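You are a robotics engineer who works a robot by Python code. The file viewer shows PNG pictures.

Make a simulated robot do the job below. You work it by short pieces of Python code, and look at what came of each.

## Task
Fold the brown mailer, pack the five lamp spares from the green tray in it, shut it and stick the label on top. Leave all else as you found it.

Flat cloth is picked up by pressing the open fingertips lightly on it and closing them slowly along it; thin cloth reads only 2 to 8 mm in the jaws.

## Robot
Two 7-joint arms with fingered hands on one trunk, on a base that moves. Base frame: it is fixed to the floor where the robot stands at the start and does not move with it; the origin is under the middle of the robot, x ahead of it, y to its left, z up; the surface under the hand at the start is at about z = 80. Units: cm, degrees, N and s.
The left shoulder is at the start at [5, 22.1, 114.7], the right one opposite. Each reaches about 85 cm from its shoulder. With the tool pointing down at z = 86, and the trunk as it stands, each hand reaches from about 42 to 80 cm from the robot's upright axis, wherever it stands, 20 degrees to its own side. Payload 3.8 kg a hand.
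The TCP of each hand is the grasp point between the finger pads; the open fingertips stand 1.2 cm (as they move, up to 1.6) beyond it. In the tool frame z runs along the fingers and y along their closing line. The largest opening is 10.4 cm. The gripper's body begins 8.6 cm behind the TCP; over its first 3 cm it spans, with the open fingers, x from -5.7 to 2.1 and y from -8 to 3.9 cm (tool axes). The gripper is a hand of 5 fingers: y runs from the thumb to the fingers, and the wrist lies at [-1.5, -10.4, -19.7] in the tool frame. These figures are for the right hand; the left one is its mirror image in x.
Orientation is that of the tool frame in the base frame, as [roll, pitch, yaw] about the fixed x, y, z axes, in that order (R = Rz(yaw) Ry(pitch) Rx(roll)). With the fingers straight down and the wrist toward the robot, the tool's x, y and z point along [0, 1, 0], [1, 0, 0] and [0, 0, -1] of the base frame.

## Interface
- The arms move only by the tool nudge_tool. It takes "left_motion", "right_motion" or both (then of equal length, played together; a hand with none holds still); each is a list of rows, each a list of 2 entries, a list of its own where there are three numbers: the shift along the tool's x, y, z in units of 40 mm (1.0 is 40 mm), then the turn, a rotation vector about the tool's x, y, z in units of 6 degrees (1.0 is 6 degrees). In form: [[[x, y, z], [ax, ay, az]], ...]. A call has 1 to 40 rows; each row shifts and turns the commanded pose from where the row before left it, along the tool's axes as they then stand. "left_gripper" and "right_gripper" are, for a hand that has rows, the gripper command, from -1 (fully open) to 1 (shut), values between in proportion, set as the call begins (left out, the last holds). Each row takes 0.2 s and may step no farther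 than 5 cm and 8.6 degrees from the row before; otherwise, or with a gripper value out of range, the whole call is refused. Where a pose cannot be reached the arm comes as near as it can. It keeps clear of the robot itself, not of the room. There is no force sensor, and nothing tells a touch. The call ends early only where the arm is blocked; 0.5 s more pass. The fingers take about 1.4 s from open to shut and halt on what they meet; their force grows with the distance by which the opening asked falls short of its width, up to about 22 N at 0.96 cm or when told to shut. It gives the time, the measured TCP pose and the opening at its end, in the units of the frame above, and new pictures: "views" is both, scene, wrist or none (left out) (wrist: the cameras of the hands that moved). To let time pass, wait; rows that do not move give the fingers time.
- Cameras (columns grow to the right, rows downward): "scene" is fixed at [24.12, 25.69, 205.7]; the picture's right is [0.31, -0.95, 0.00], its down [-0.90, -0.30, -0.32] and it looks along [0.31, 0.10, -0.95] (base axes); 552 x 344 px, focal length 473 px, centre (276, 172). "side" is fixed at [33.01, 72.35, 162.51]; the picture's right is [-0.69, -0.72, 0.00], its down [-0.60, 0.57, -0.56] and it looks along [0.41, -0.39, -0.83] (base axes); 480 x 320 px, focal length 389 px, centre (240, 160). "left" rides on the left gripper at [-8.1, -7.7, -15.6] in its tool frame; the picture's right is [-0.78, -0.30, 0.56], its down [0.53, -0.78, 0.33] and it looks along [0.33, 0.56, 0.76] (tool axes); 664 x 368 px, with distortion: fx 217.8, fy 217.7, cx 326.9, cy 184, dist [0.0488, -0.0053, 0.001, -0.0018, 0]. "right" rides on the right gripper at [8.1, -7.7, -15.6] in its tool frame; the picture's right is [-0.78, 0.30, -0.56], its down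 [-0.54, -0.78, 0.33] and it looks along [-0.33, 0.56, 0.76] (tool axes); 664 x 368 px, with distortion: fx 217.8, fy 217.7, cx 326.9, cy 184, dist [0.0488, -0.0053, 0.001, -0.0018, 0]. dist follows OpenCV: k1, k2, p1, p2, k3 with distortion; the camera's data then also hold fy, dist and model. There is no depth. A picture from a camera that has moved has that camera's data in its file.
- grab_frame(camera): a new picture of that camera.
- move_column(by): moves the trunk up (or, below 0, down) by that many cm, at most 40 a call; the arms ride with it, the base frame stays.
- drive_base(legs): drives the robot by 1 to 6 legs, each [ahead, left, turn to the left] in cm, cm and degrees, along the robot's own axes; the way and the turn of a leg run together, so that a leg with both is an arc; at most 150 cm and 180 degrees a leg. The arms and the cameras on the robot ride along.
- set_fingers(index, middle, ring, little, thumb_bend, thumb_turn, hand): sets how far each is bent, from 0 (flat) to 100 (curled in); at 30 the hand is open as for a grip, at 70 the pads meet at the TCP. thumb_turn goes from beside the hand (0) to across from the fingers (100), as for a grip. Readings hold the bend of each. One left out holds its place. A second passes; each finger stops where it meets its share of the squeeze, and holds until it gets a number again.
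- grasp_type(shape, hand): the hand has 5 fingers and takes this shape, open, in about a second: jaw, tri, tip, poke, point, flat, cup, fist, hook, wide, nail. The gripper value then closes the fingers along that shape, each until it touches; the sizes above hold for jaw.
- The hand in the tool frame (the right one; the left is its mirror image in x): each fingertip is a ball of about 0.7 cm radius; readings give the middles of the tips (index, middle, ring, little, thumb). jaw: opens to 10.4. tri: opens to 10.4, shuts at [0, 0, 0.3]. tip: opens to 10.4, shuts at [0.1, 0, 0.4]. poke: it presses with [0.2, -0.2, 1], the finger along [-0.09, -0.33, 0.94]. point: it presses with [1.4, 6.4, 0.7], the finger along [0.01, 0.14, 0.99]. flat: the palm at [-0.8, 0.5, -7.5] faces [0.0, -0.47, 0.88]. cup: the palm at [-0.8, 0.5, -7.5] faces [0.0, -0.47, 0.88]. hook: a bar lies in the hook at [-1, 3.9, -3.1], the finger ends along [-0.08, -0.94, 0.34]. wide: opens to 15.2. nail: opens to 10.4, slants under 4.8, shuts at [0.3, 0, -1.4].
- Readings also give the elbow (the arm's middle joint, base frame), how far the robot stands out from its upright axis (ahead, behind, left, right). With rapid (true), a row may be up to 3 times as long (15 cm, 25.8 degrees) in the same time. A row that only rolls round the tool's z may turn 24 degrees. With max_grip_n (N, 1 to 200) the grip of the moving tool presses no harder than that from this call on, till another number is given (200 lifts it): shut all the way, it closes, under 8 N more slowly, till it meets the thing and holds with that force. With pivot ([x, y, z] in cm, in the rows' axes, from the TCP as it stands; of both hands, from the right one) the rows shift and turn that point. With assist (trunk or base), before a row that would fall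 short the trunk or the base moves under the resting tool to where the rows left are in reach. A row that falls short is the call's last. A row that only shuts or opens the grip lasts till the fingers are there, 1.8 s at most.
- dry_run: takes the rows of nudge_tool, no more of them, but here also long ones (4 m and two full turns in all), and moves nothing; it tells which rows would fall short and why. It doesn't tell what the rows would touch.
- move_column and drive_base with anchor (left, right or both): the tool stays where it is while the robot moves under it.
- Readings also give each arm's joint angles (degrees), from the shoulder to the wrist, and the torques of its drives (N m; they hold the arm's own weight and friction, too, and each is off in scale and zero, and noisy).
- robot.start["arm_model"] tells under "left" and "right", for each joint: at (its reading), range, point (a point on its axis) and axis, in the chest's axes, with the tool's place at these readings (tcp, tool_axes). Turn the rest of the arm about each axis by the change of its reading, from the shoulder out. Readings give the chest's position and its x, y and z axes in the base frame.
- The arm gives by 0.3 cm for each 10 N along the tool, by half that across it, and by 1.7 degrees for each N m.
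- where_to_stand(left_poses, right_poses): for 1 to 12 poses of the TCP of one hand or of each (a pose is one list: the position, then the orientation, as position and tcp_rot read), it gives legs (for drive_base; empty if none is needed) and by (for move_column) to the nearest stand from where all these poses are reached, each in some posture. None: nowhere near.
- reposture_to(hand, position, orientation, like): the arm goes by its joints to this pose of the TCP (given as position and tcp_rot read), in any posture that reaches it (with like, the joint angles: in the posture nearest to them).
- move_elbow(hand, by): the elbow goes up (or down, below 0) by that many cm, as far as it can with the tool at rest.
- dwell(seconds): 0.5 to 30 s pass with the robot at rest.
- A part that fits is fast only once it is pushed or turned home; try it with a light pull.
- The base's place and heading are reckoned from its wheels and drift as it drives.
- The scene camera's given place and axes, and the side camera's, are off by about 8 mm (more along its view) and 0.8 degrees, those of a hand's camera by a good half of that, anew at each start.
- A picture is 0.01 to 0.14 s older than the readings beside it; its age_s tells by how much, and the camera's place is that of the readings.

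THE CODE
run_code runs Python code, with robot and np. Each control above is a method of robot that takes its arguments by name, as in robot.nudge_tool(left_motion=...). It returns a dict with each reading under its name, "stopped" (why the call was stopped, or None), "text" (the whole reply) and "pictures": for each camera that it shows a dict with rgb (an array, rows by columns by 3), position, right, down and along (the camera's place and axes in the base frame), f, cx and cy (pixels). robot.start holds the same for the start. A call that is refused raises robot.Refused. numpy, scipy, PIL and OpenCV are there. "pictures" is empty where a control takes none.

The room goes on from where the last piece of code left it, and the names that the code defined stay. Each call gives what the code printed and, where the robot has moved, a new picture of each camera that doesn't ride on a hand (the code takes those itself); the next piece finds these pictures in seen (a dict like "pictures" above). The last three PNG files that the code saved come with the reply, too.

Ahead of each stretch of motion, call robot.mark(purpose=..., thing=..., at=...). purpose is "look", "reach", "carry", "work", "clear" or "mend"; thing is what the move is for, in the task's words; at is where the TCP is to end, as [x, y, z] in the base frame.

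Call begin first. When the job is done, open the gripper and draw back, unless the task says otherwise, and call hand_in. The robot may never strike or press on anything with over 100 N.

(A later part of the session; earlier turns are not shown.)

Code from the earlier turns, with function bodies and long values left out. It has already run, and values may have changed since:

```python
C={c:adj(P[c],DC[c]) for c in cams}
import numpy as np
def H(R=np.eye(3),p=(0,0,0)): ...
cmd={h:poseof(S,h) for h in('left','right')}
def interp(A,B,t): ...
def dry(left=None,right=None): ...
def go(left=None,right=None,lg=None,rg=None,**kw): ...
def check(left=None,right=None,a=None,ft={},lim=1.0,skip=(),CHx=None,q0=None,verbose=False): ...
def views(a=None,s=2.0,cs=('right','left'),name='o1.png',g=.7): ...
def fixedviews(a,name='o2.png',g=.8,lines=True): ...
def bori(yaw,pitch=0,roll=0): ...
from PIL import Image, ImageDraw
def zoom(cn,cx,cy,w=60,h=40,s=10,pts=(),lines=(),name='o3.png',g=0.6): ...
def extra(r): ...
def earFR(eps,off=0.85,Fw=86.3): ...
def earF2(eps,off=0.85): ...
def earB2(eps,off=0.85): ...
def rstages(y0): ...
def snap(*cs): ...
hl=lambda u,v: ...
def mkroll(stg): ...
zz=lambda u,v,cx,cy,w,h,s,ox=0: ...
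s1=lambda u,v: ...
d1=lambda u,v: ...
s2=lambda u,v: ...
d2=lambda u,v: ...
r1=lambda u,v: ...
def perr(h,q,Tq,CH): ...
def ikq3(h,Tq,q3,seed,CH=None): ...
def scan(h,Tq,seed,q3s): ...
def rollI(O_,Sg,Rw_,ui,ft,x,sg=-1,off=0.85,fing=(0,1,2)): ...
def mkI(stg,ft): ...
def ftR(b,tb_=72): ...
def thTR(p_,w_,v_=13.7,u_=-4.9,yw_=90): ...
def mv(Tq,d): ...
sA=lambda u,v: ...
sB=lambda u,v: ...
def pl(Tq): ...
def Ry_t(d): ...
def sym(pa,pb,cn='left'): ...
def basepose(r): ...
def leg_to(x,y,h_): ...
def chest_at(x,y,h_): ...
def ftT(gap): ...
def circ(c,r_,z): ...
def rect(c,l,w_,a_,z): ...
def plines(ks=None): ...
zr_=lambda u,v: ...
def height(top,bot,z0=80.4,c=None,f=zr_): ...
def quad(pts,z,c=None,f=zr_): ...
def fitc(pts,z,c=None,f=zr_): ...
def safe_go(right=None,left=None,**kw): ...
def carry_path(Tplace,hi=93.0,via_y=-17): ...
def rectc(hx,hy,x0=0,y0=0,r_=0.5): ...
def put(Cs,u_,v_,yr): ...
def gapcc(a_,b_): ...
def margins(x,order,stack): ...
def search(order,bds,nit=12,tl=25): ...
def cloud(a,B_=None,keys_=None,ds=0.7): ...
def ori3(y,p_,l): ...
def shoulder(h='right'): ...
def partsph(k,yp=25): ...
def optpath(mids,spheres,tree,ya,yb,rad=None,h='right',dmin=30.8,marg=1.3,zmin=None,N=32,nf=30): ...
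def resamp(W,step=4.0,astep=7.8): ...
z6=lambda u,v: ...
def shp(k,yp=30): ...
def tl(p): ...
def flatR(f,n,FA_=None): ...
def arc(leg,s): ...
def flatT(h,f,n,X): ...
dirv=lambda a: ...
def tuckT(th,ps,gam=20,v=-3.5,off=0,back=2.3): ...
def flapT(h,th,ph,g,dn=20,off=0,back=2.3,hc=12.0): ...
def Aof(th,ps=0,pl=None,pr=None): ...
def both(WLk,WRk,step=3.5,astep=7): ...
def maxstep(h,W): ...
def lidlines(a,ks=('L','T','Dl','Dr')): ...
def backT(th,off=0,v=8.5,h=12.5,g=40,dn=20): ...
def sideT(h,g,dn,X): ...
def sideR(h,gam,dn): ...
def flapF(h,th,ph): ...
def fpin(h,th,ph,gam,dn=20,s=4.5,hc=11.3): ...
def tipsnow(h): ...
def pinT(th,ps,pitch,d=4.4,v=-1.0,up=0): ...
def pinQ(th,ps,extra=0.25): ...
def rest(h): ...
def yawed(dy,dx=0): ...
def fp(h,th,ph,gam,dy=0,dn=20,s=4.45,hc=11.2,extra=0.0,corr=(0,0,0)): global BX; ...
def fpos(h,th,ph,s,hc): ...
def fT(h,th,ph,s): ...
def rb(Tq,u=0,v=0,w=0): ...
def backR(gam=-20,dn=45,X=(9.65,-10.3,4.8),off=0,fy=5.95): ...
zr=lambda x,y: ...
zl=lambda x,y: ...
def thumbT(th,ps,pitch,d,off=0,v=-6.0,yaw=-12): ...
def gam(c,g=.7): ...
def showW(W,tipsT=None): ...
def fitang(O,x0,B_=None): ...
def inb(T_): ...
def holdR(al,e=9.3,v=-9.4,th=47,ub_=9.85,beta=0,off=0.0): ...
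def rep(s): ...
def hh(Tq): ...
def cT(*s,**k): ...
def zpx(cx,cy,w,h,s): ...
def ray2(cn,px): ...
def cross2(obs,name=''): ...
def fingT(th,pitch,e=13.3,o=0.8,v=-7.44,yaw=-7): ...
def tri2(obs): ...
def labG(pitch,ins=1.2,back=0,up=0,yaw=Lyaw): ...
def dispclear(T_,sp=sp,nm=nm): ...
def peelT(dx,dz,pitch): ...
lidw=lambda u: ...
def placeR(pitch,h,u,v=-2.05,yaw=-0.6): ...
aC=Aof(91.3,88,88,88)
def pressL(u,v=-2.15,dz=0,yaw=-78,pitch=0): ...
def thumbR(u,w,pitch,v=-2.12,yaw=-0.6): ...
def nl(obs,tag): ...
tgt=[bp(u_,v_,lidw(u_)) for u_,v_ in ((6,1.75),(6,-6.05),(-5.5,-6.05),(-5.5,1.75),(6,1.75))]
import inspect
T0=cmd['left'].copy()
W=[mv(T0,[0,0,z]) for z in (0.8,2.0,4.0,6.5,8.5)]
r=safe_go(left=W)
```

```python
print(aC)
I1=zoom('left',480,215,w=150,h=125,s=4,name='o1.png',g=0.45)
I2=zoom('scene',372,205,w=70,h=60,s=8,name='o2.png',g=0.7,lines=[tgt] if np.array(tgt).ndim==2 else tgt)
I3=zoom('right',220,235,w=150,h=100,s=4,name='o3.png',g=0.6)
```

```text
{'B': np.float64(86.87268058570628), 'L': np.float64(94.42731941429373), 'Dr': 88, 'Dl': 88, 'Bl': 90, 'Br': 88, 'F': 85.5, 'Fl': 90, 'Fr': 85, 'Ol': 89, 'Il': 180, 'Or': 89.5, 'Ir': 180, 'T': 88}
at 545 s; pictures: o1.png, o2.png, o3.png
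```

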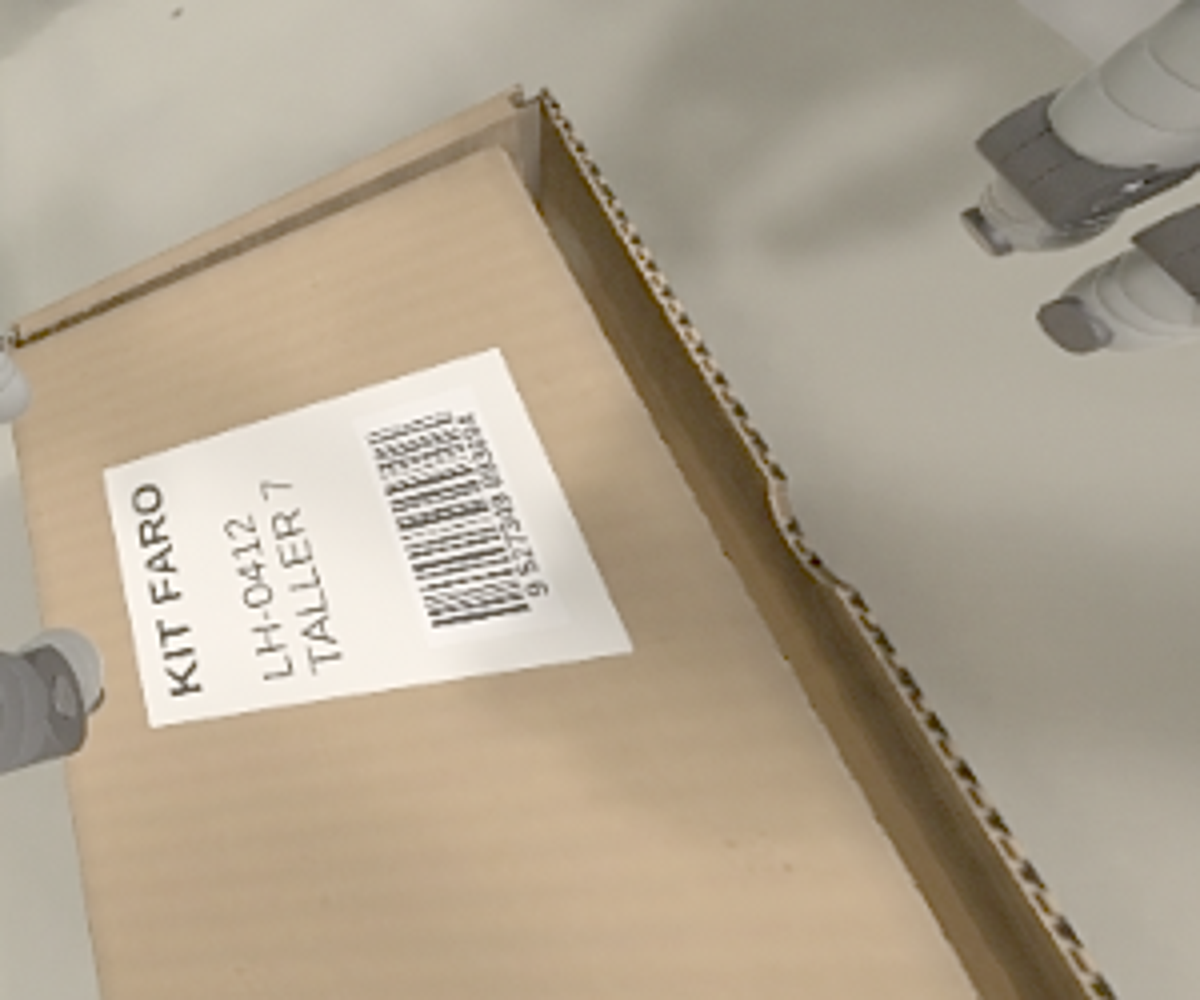

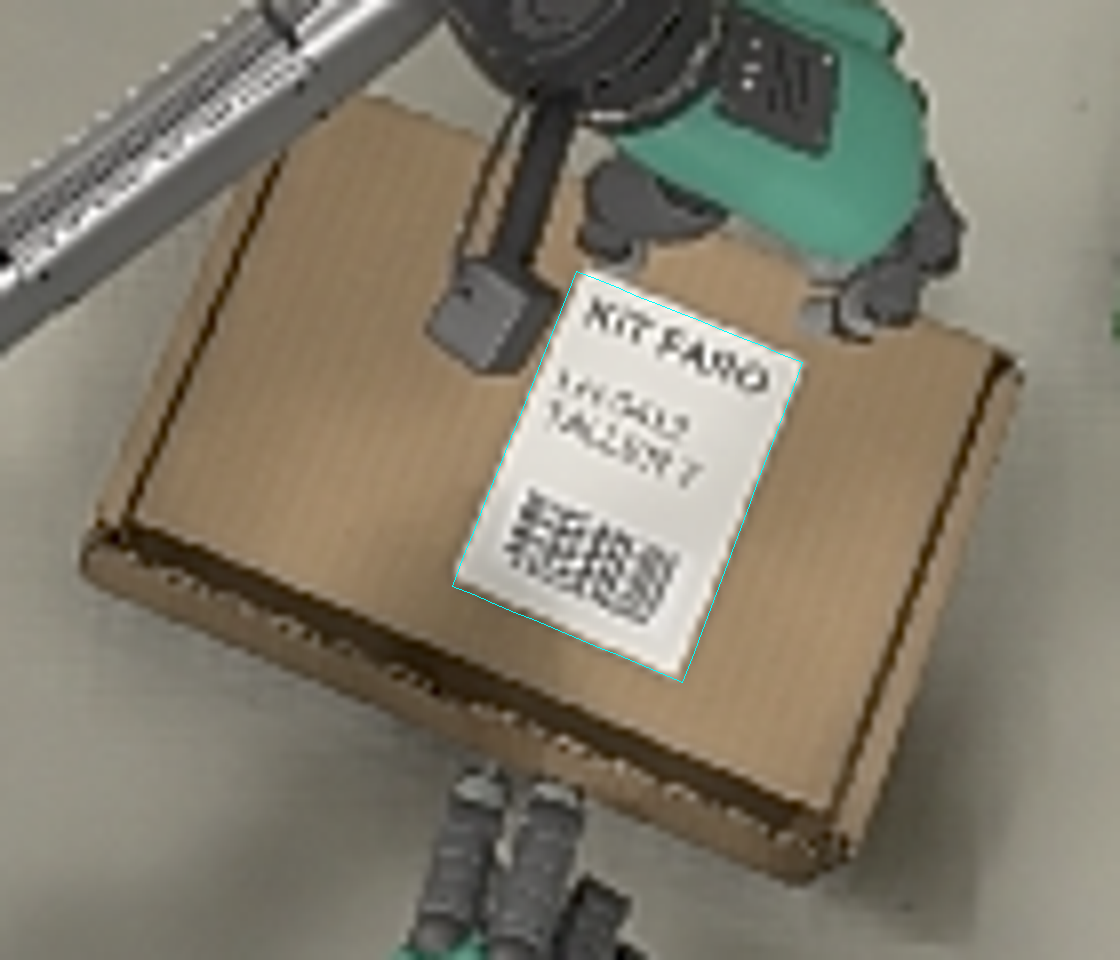

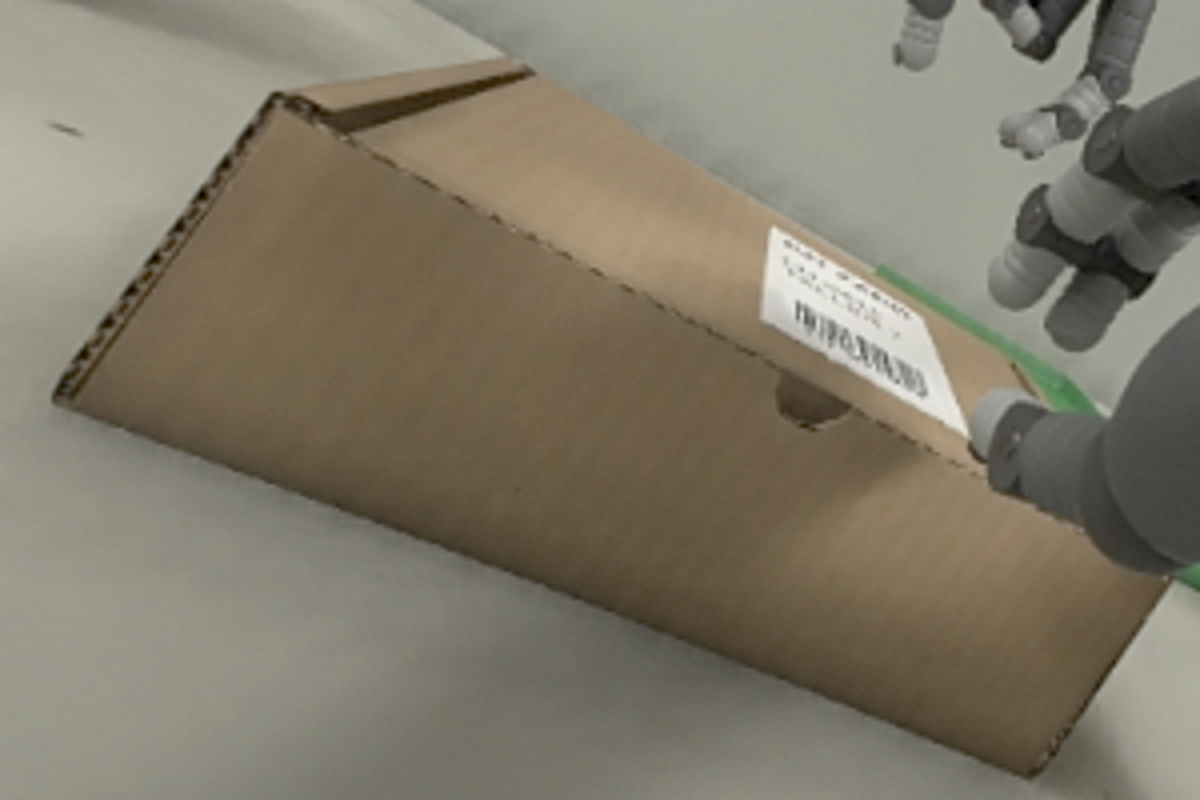

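```python
TL0=cmd['left'].copy(); TR0=cmd['right'].copy()
TL1=H(bori(-35,35),np.array([55,36,103.]))
TR1=H(bori(10,50),np.array([50,-8,101.]))
WL,WR=both([TL0,TL1],[TR0,TR1],step=3.2,astep=6.5)
print(len(WL),np.round(WL[0][:3,3],1),np.round(WL[-1],2),np.round(WR[-1],2))
print(dry(left=WL,right=WR)[:900])
print(check(left=WL,right=WR,a=aC,ft={'right':ftT(10.4),'left':ftT(10.4)*[-1,1,1]},lim=2.0))
```

```text
11 [66.4 13.6 97.4] [[  0.64   0.63   0.44  55.  ]
 [  0.77  -0.53  -0.37  36.  ]
 [ -0.     0.57  -0.82 103.  ]
 [  0.     0.     0.     1.  ]] [[ -0.09   0.64   0.76  50.  ]
 [  1.     0.06   0.07  -8.  ]
 [  0.     0.77  -0.64 101.  ]
 [  0.     0.     0.     1.  ]]
right hand would fall short: row 6, 7, 8, 9, 10, 11 (row 6: joint 4 at its end (1 is at the shoulder); short by 0.6 cm and 0.0 degrees; the last pose is in reach with the trunk moved by 10.0 cm; with assist the robot looks for a place from which the rows are in reach)
left fingertips at the last pose, as now bent (base frame): [[56.3, 33.8, 104.6], [57.4, 34.9, 104.5], [53.5, 40.4, 107.2], [53.9, 41.5, 107.7], [53.0, 37.6, 101.1]]
right fingertips at the last pose, as now bent (base frame): [[51.0, -6.8, 101.9], [51.2, -8.6, 101.9], [45.3, -10.7, 104.1], [44.9, -11.9, 104.4], [49.0, -7.9, 99.6]]
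rows 11 ik err {'left': np.float64(0.0), 'right': np.float64(5.9)} end q {'left': [63, 108, -62, 128, 156, -15, -66], 'right': [1, 63, -23, 141, -44, -41, 92]}
  
{'left': array([ 62.68, 107.61, -62.32, 127.82, 156.32, -15.28, -65.82]), 'right': array([  0.57,  62.84, -23.4 , 141.  , -44.46, -41.37,  91.83])}
at 545 s; pictures: scene, side
```

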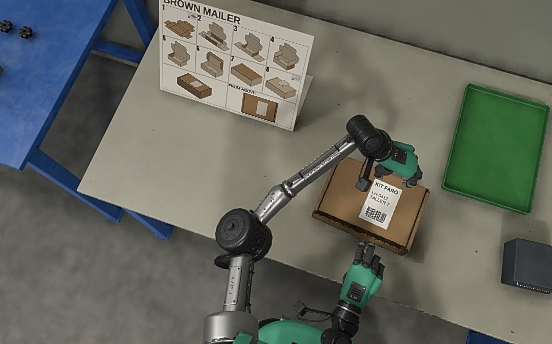

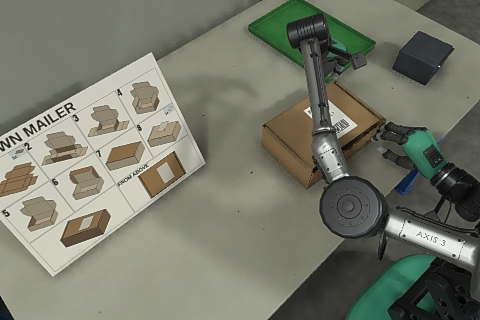

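```python
for pl,ol,pr,orr in [([60,37,101],(-45,20),[54,-10,97],(0,35)),([60,37,102],(-55,15),[55,-10,98],(0,35)),([58,38,100],(-60,10),[53,-10,96],(0,30))]:
    TL1=H(bori(*ol),np.array(pl,float)); TR1=H(bori(*orr),np.array(pr,float))
    WL,WR=both([TL0,TL1],[TR0,mv(interp(TR0,TR1,0.5),[-1.5,0,1.5]),TR1],step=3.2,astep=6.5)
    print(pl,pr,len(WL),dry(left=WL,right=WR)[:160].split('\n')[0])
    check(left=WL,right=WR,a=aC,ft={'right':ftT(10.4),'left':ftT(10.4)*[-1,1,1]},lim=2.0)
```

```text
[60, 37, 101] [54, -10, 97] 11 right hand would fall short: row 7, 8, 9, 10 (row 7: joint 4 at its end (1 is at the shoulder); short by 1.5 cm and 1.0 degrees; the last pose is in reach with 
rows 11 ik err {'left': np.float64(0.0), 'right': np.float64(2.1)} end q {'left': [38, 83, -24, 107, 116, -48, -37], 'right': [18, 45, -25, 141, -5, -72, 52]}
  
[60, 37, 102] [55, -10, 98] 11 right hand would fall short: row 7 (row 7: joint 4 at its end (1 is at the shoulder); short by 0.7 cm and 1.0 degrees; another posture of the arm reaches the la
rows 11 ik err {'left': np.float64(0.0), 'right': np.float64(1.7)} end q {'left': [51, 73, -28, 99, 113, -66, -41], 'right': [19, 44, -24, 141, -3, -73, 50]}
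  
[58, 38, 100] [53, -10, 96] 11 right hand would fall short: row 7, 8, 9, 10 (row 7: joint 4 at its end (1 is at the shoulder); short by 2.3 cm and 2.0 degrees; the last pose is in reach with 
rows 11 ik err {'left': np.float64(0.0), 'right': np.float64(2.4)} end q {'left': [51, 75, -31, 100, 114, -70, -46], 'right': [18, 42, -23, 141, 1, -77, 47]}
at 545 s; pictures: scene, side
```

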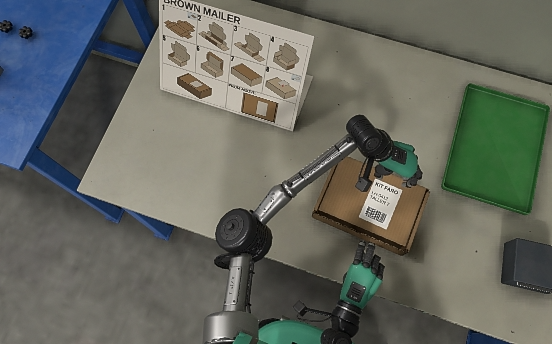

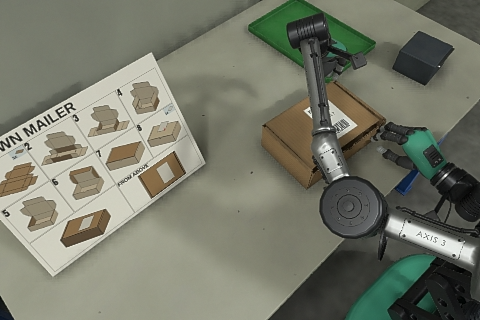

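```python
for pl,ol,pr,orr in [([60,38,102],(-50,15),[57,-10,100],(5,30)),([60,38,102],(-50,15),[56,-9,100],(25,25)),([60,38,102],(-50,15),[55,-8,100],(15,20))]:
    TL1=H(bori(*ol),np.array(pl,float)); TR1=H(bori(*orr),np.array(pr,float))
    WL,WR=both([TL0,TL1],[TR0,mv(interp(TR0,TR1,0.5),[0,0,1.5]),TR1],step=3.2,astep=6.5)
    print(pl,pr,len(WL),dry(left=WL,right=WR)[:160].split('\n')[0])
    check(left=WL,right=WR,a=aC,ft={'right':ftT(10.4),'left':ftT(10.4)*[-1,1,1]},lim=3.0)
```

```text
[60, 38, 102] [57, -10, 100] 11 every row is in reach
rows 11 ik err {'left': np.float64(0.0), 'right': np.float64(0.4)} end q {'left': [48, 77, -28, 102, 113, -62, -38], 'right': [25, 43, -19, 138, 12, -75, 41]}
  
[60, 38, 102] [56, -9, 100] 11 every row is in reach
rows 11 ik err {'left': np.float64(0.0), 'right': np.float64(1.2)} end q {'left': [48, 77, -28, 102, 113, -62, -38], 'right': [28, 58, -16, 134, 44, -59, 29]}
  
[60, 38, 102] [55, -8, 100] 11 every row is in reach
rows 11 ik err {'left': np.float64(0.0), 'right': np.float64(1.0)} end q {'left': [48, 77, -28, 102, 113, -62, -38], 'right': [30, 39, -16, 137, 30, -83, 29]}
at 545 s; pictures: scene, side
```

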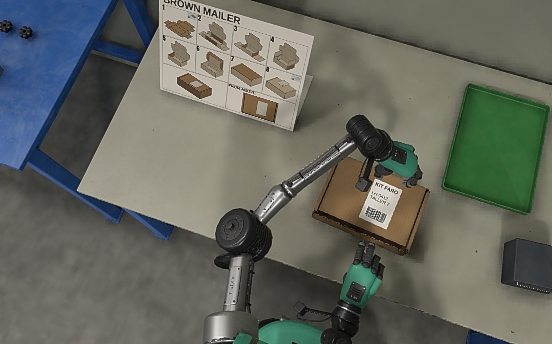

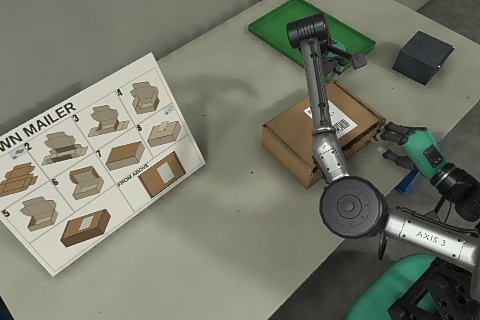

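```python
TL1=H(bori(-50,15),np.array([60,38,102.])); TR1=H(bori(5,30),np.array([57.5,-10,100.]))
WL,WR=both([TL0,TL1],[TR0,mv(interp(TR0,TR1,0.5),[0.3,0,1.5]),TR1],step=3.2,astep=6.5)
robot.mark(purpose='clear',thing='brown mailer',at=[60,38,102])
r=safe_go(left=WL,right=WR,lg=-1,rg=-1)
snap('left','right','scene','side')
views(None)
fixedviews(aC,lines=False)
zoom('scene',372,205,w=70,h=60,s=7,name='o3.png',g=0.7,lines=[tgt] if np.array(tgt).ndim==2 else tgt)
```

```text
>> None ["left joints allow a turn about the tool's z of: [140.0, -190.0]", "right joints allow a turn about the tool's z of: [90.0, -240.0]"]
left [59.81, 38.02, 102.25] [164.9, -0.2, 34.9] off [-0.19  0.02  0.25] 0.2 gap 9.69 q [45, 77, -24, 102, 112, -62, -38]
right [57.55, -10.05, 100.02] [149.8, 0.3, 89.8] off [ 0.05 -0.05  0.02] 0.4 gap 9.76 q [28, 46, -22, 137, 13, -74, 44]
at 548 s; pictures: scene, side, o1.png, o2.png, o3.png
```

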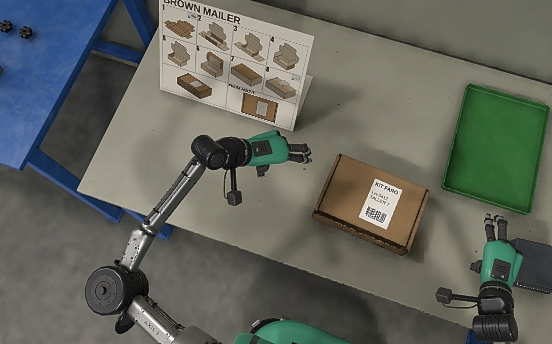

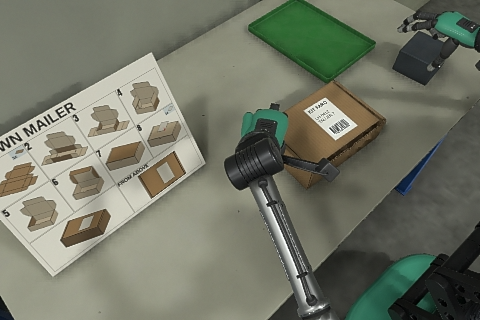

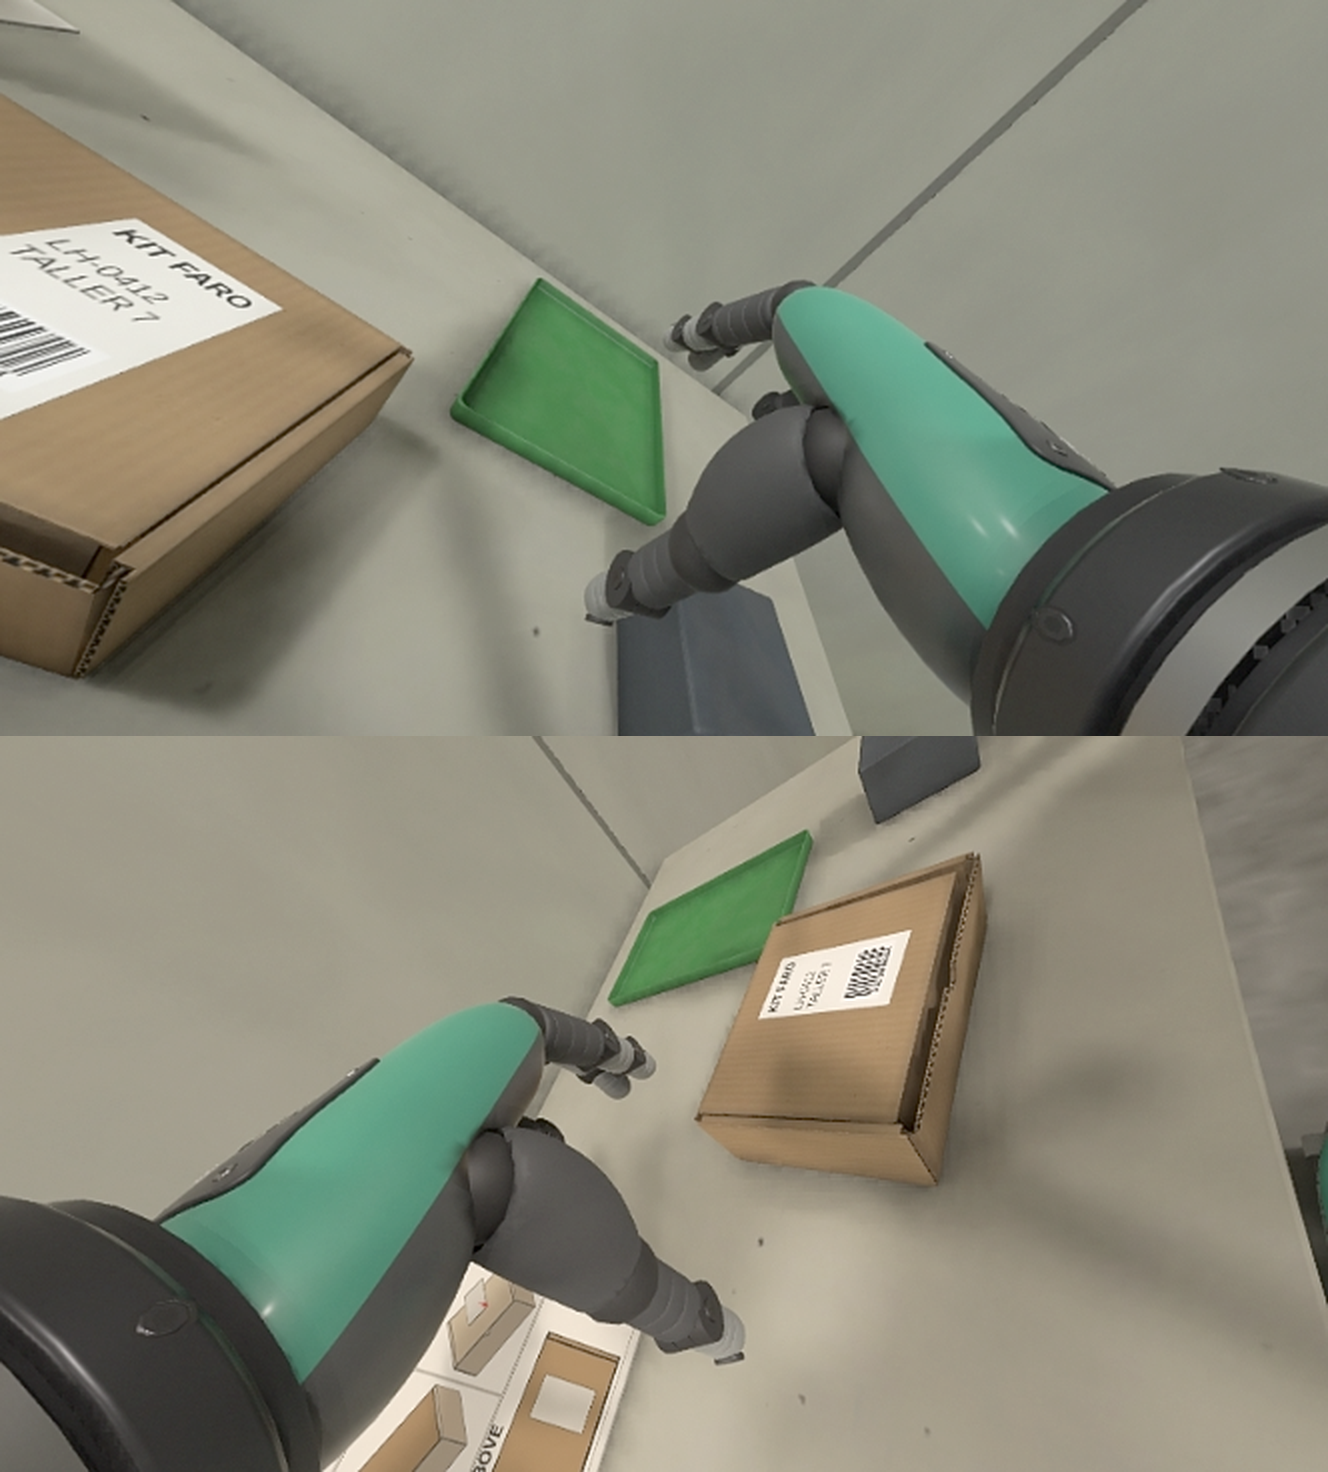

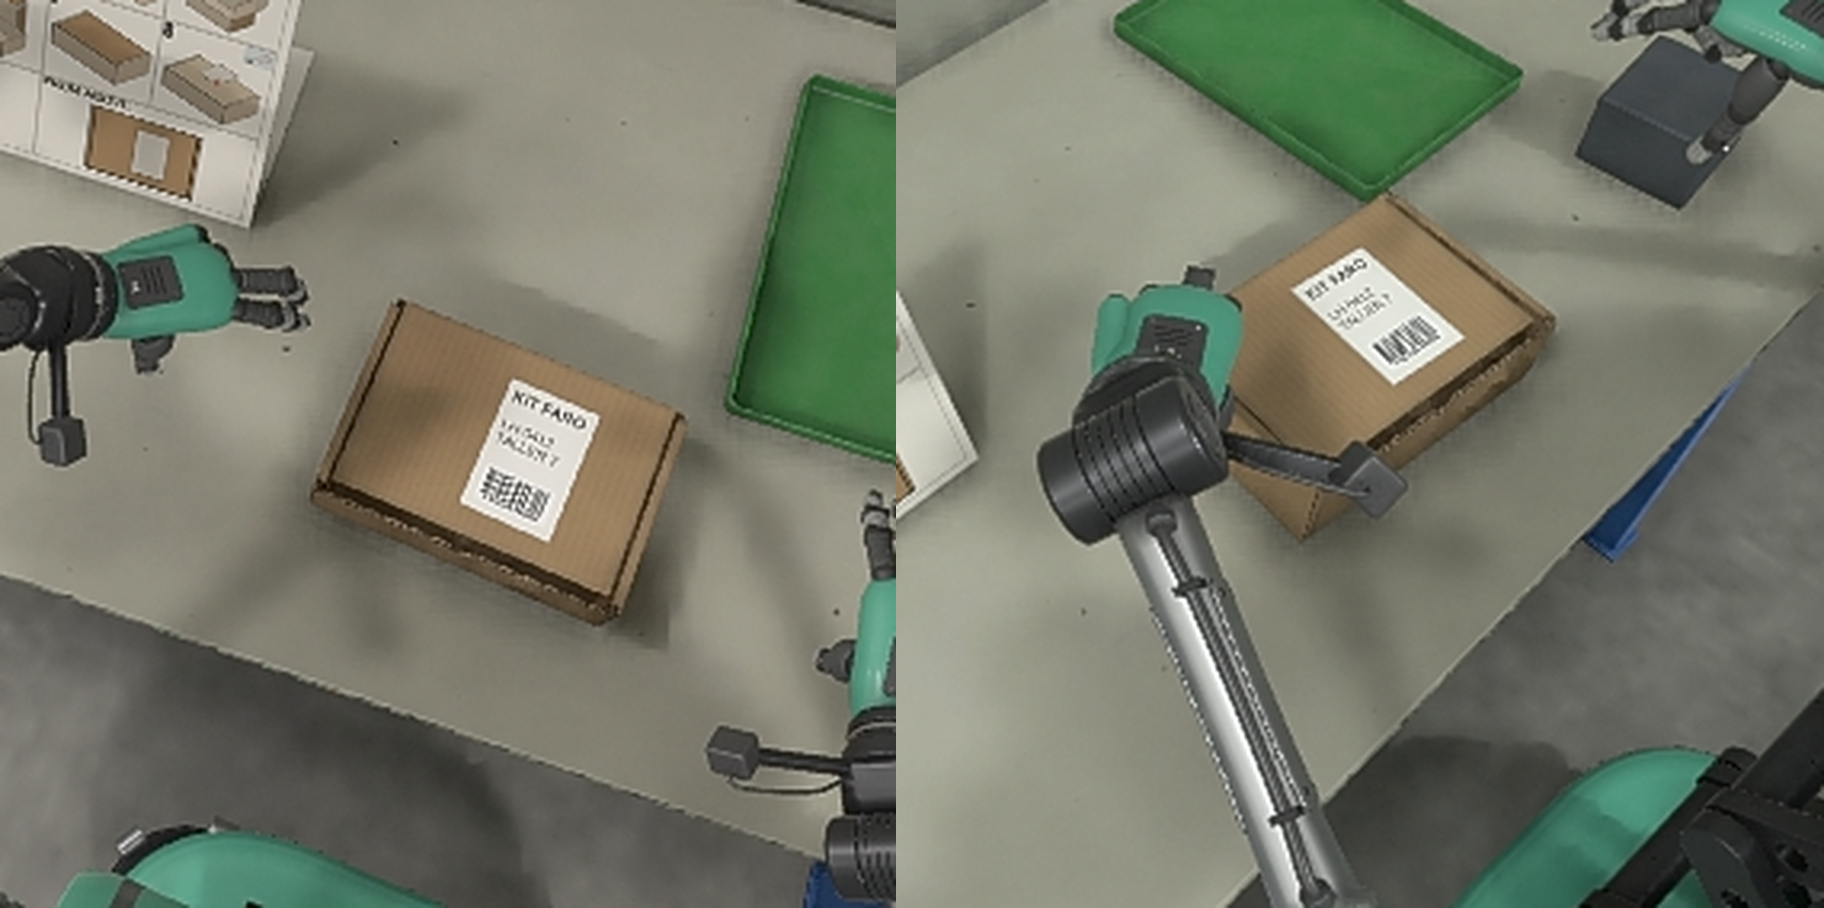

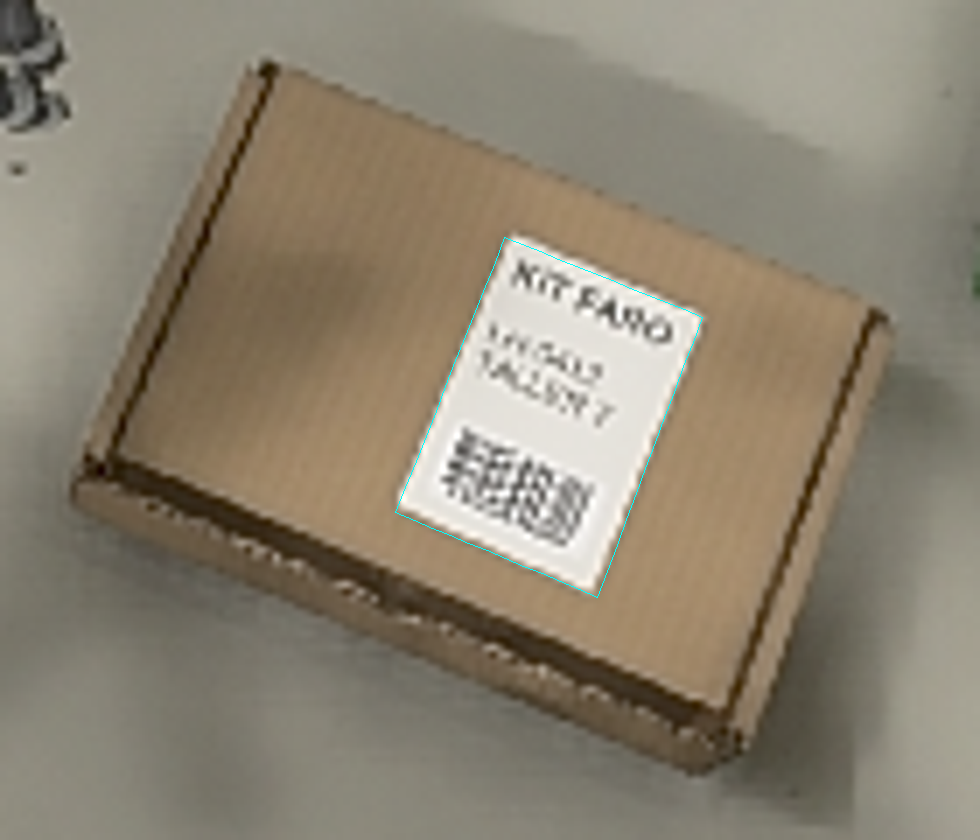

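```python
s0=robot.start['pictures']
a=np.hstack([s0['scene']['rgb'],C['scene']['rgb']]); b=np.hstack([s0['side']['rgb'],C['side']['rgb']])
Image.fromarray(a).resize((a.shape[1]*3//2,a.shape[0]*3//2),Image.BICUBIC).save('o1.png')
Image.fromarray(b).resize((b.shape[1]*3//2,b.shape[0]*3//2),Image.BICUBIC).save('o2.png')
m=(s0['scene']['rgb'].astype(float)*0.5+C['scene']['rgb'].astype(float)*0.5).astype(np.uint8)
Image.fromarray(m).resize((552*2,344*2),Image.BICUBIC).save('o3.png')
```

```text
at 548 s; pictures: o1.png, o2.png, o3.png
```

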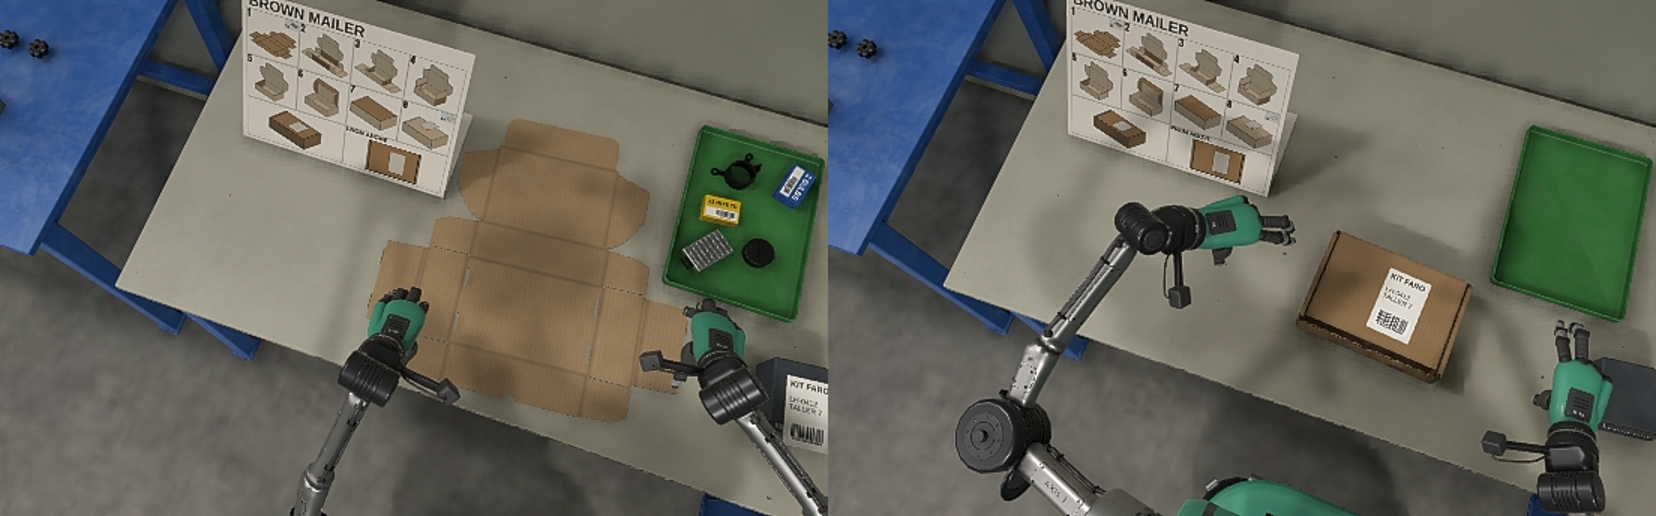

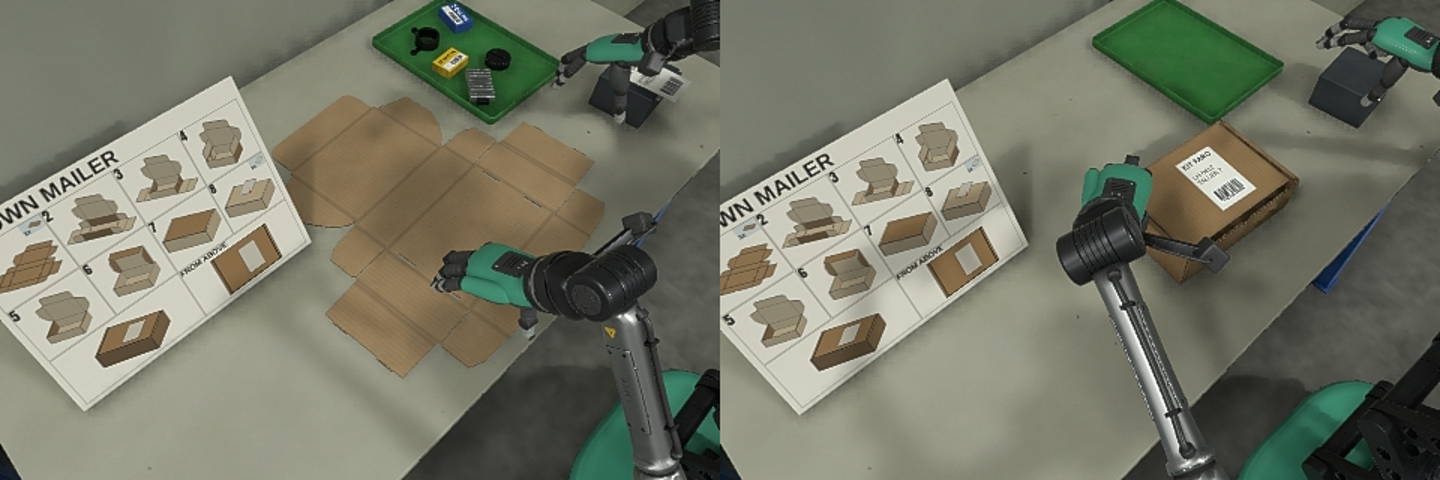

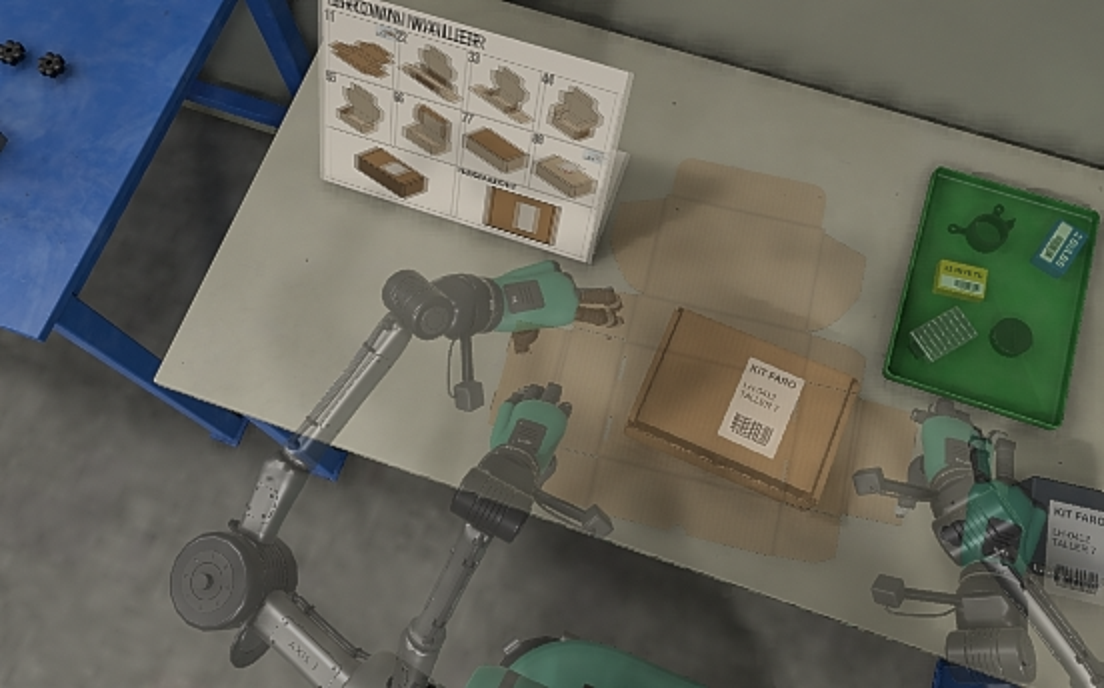

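Request:
hand_in()

```text
Handed in.
```

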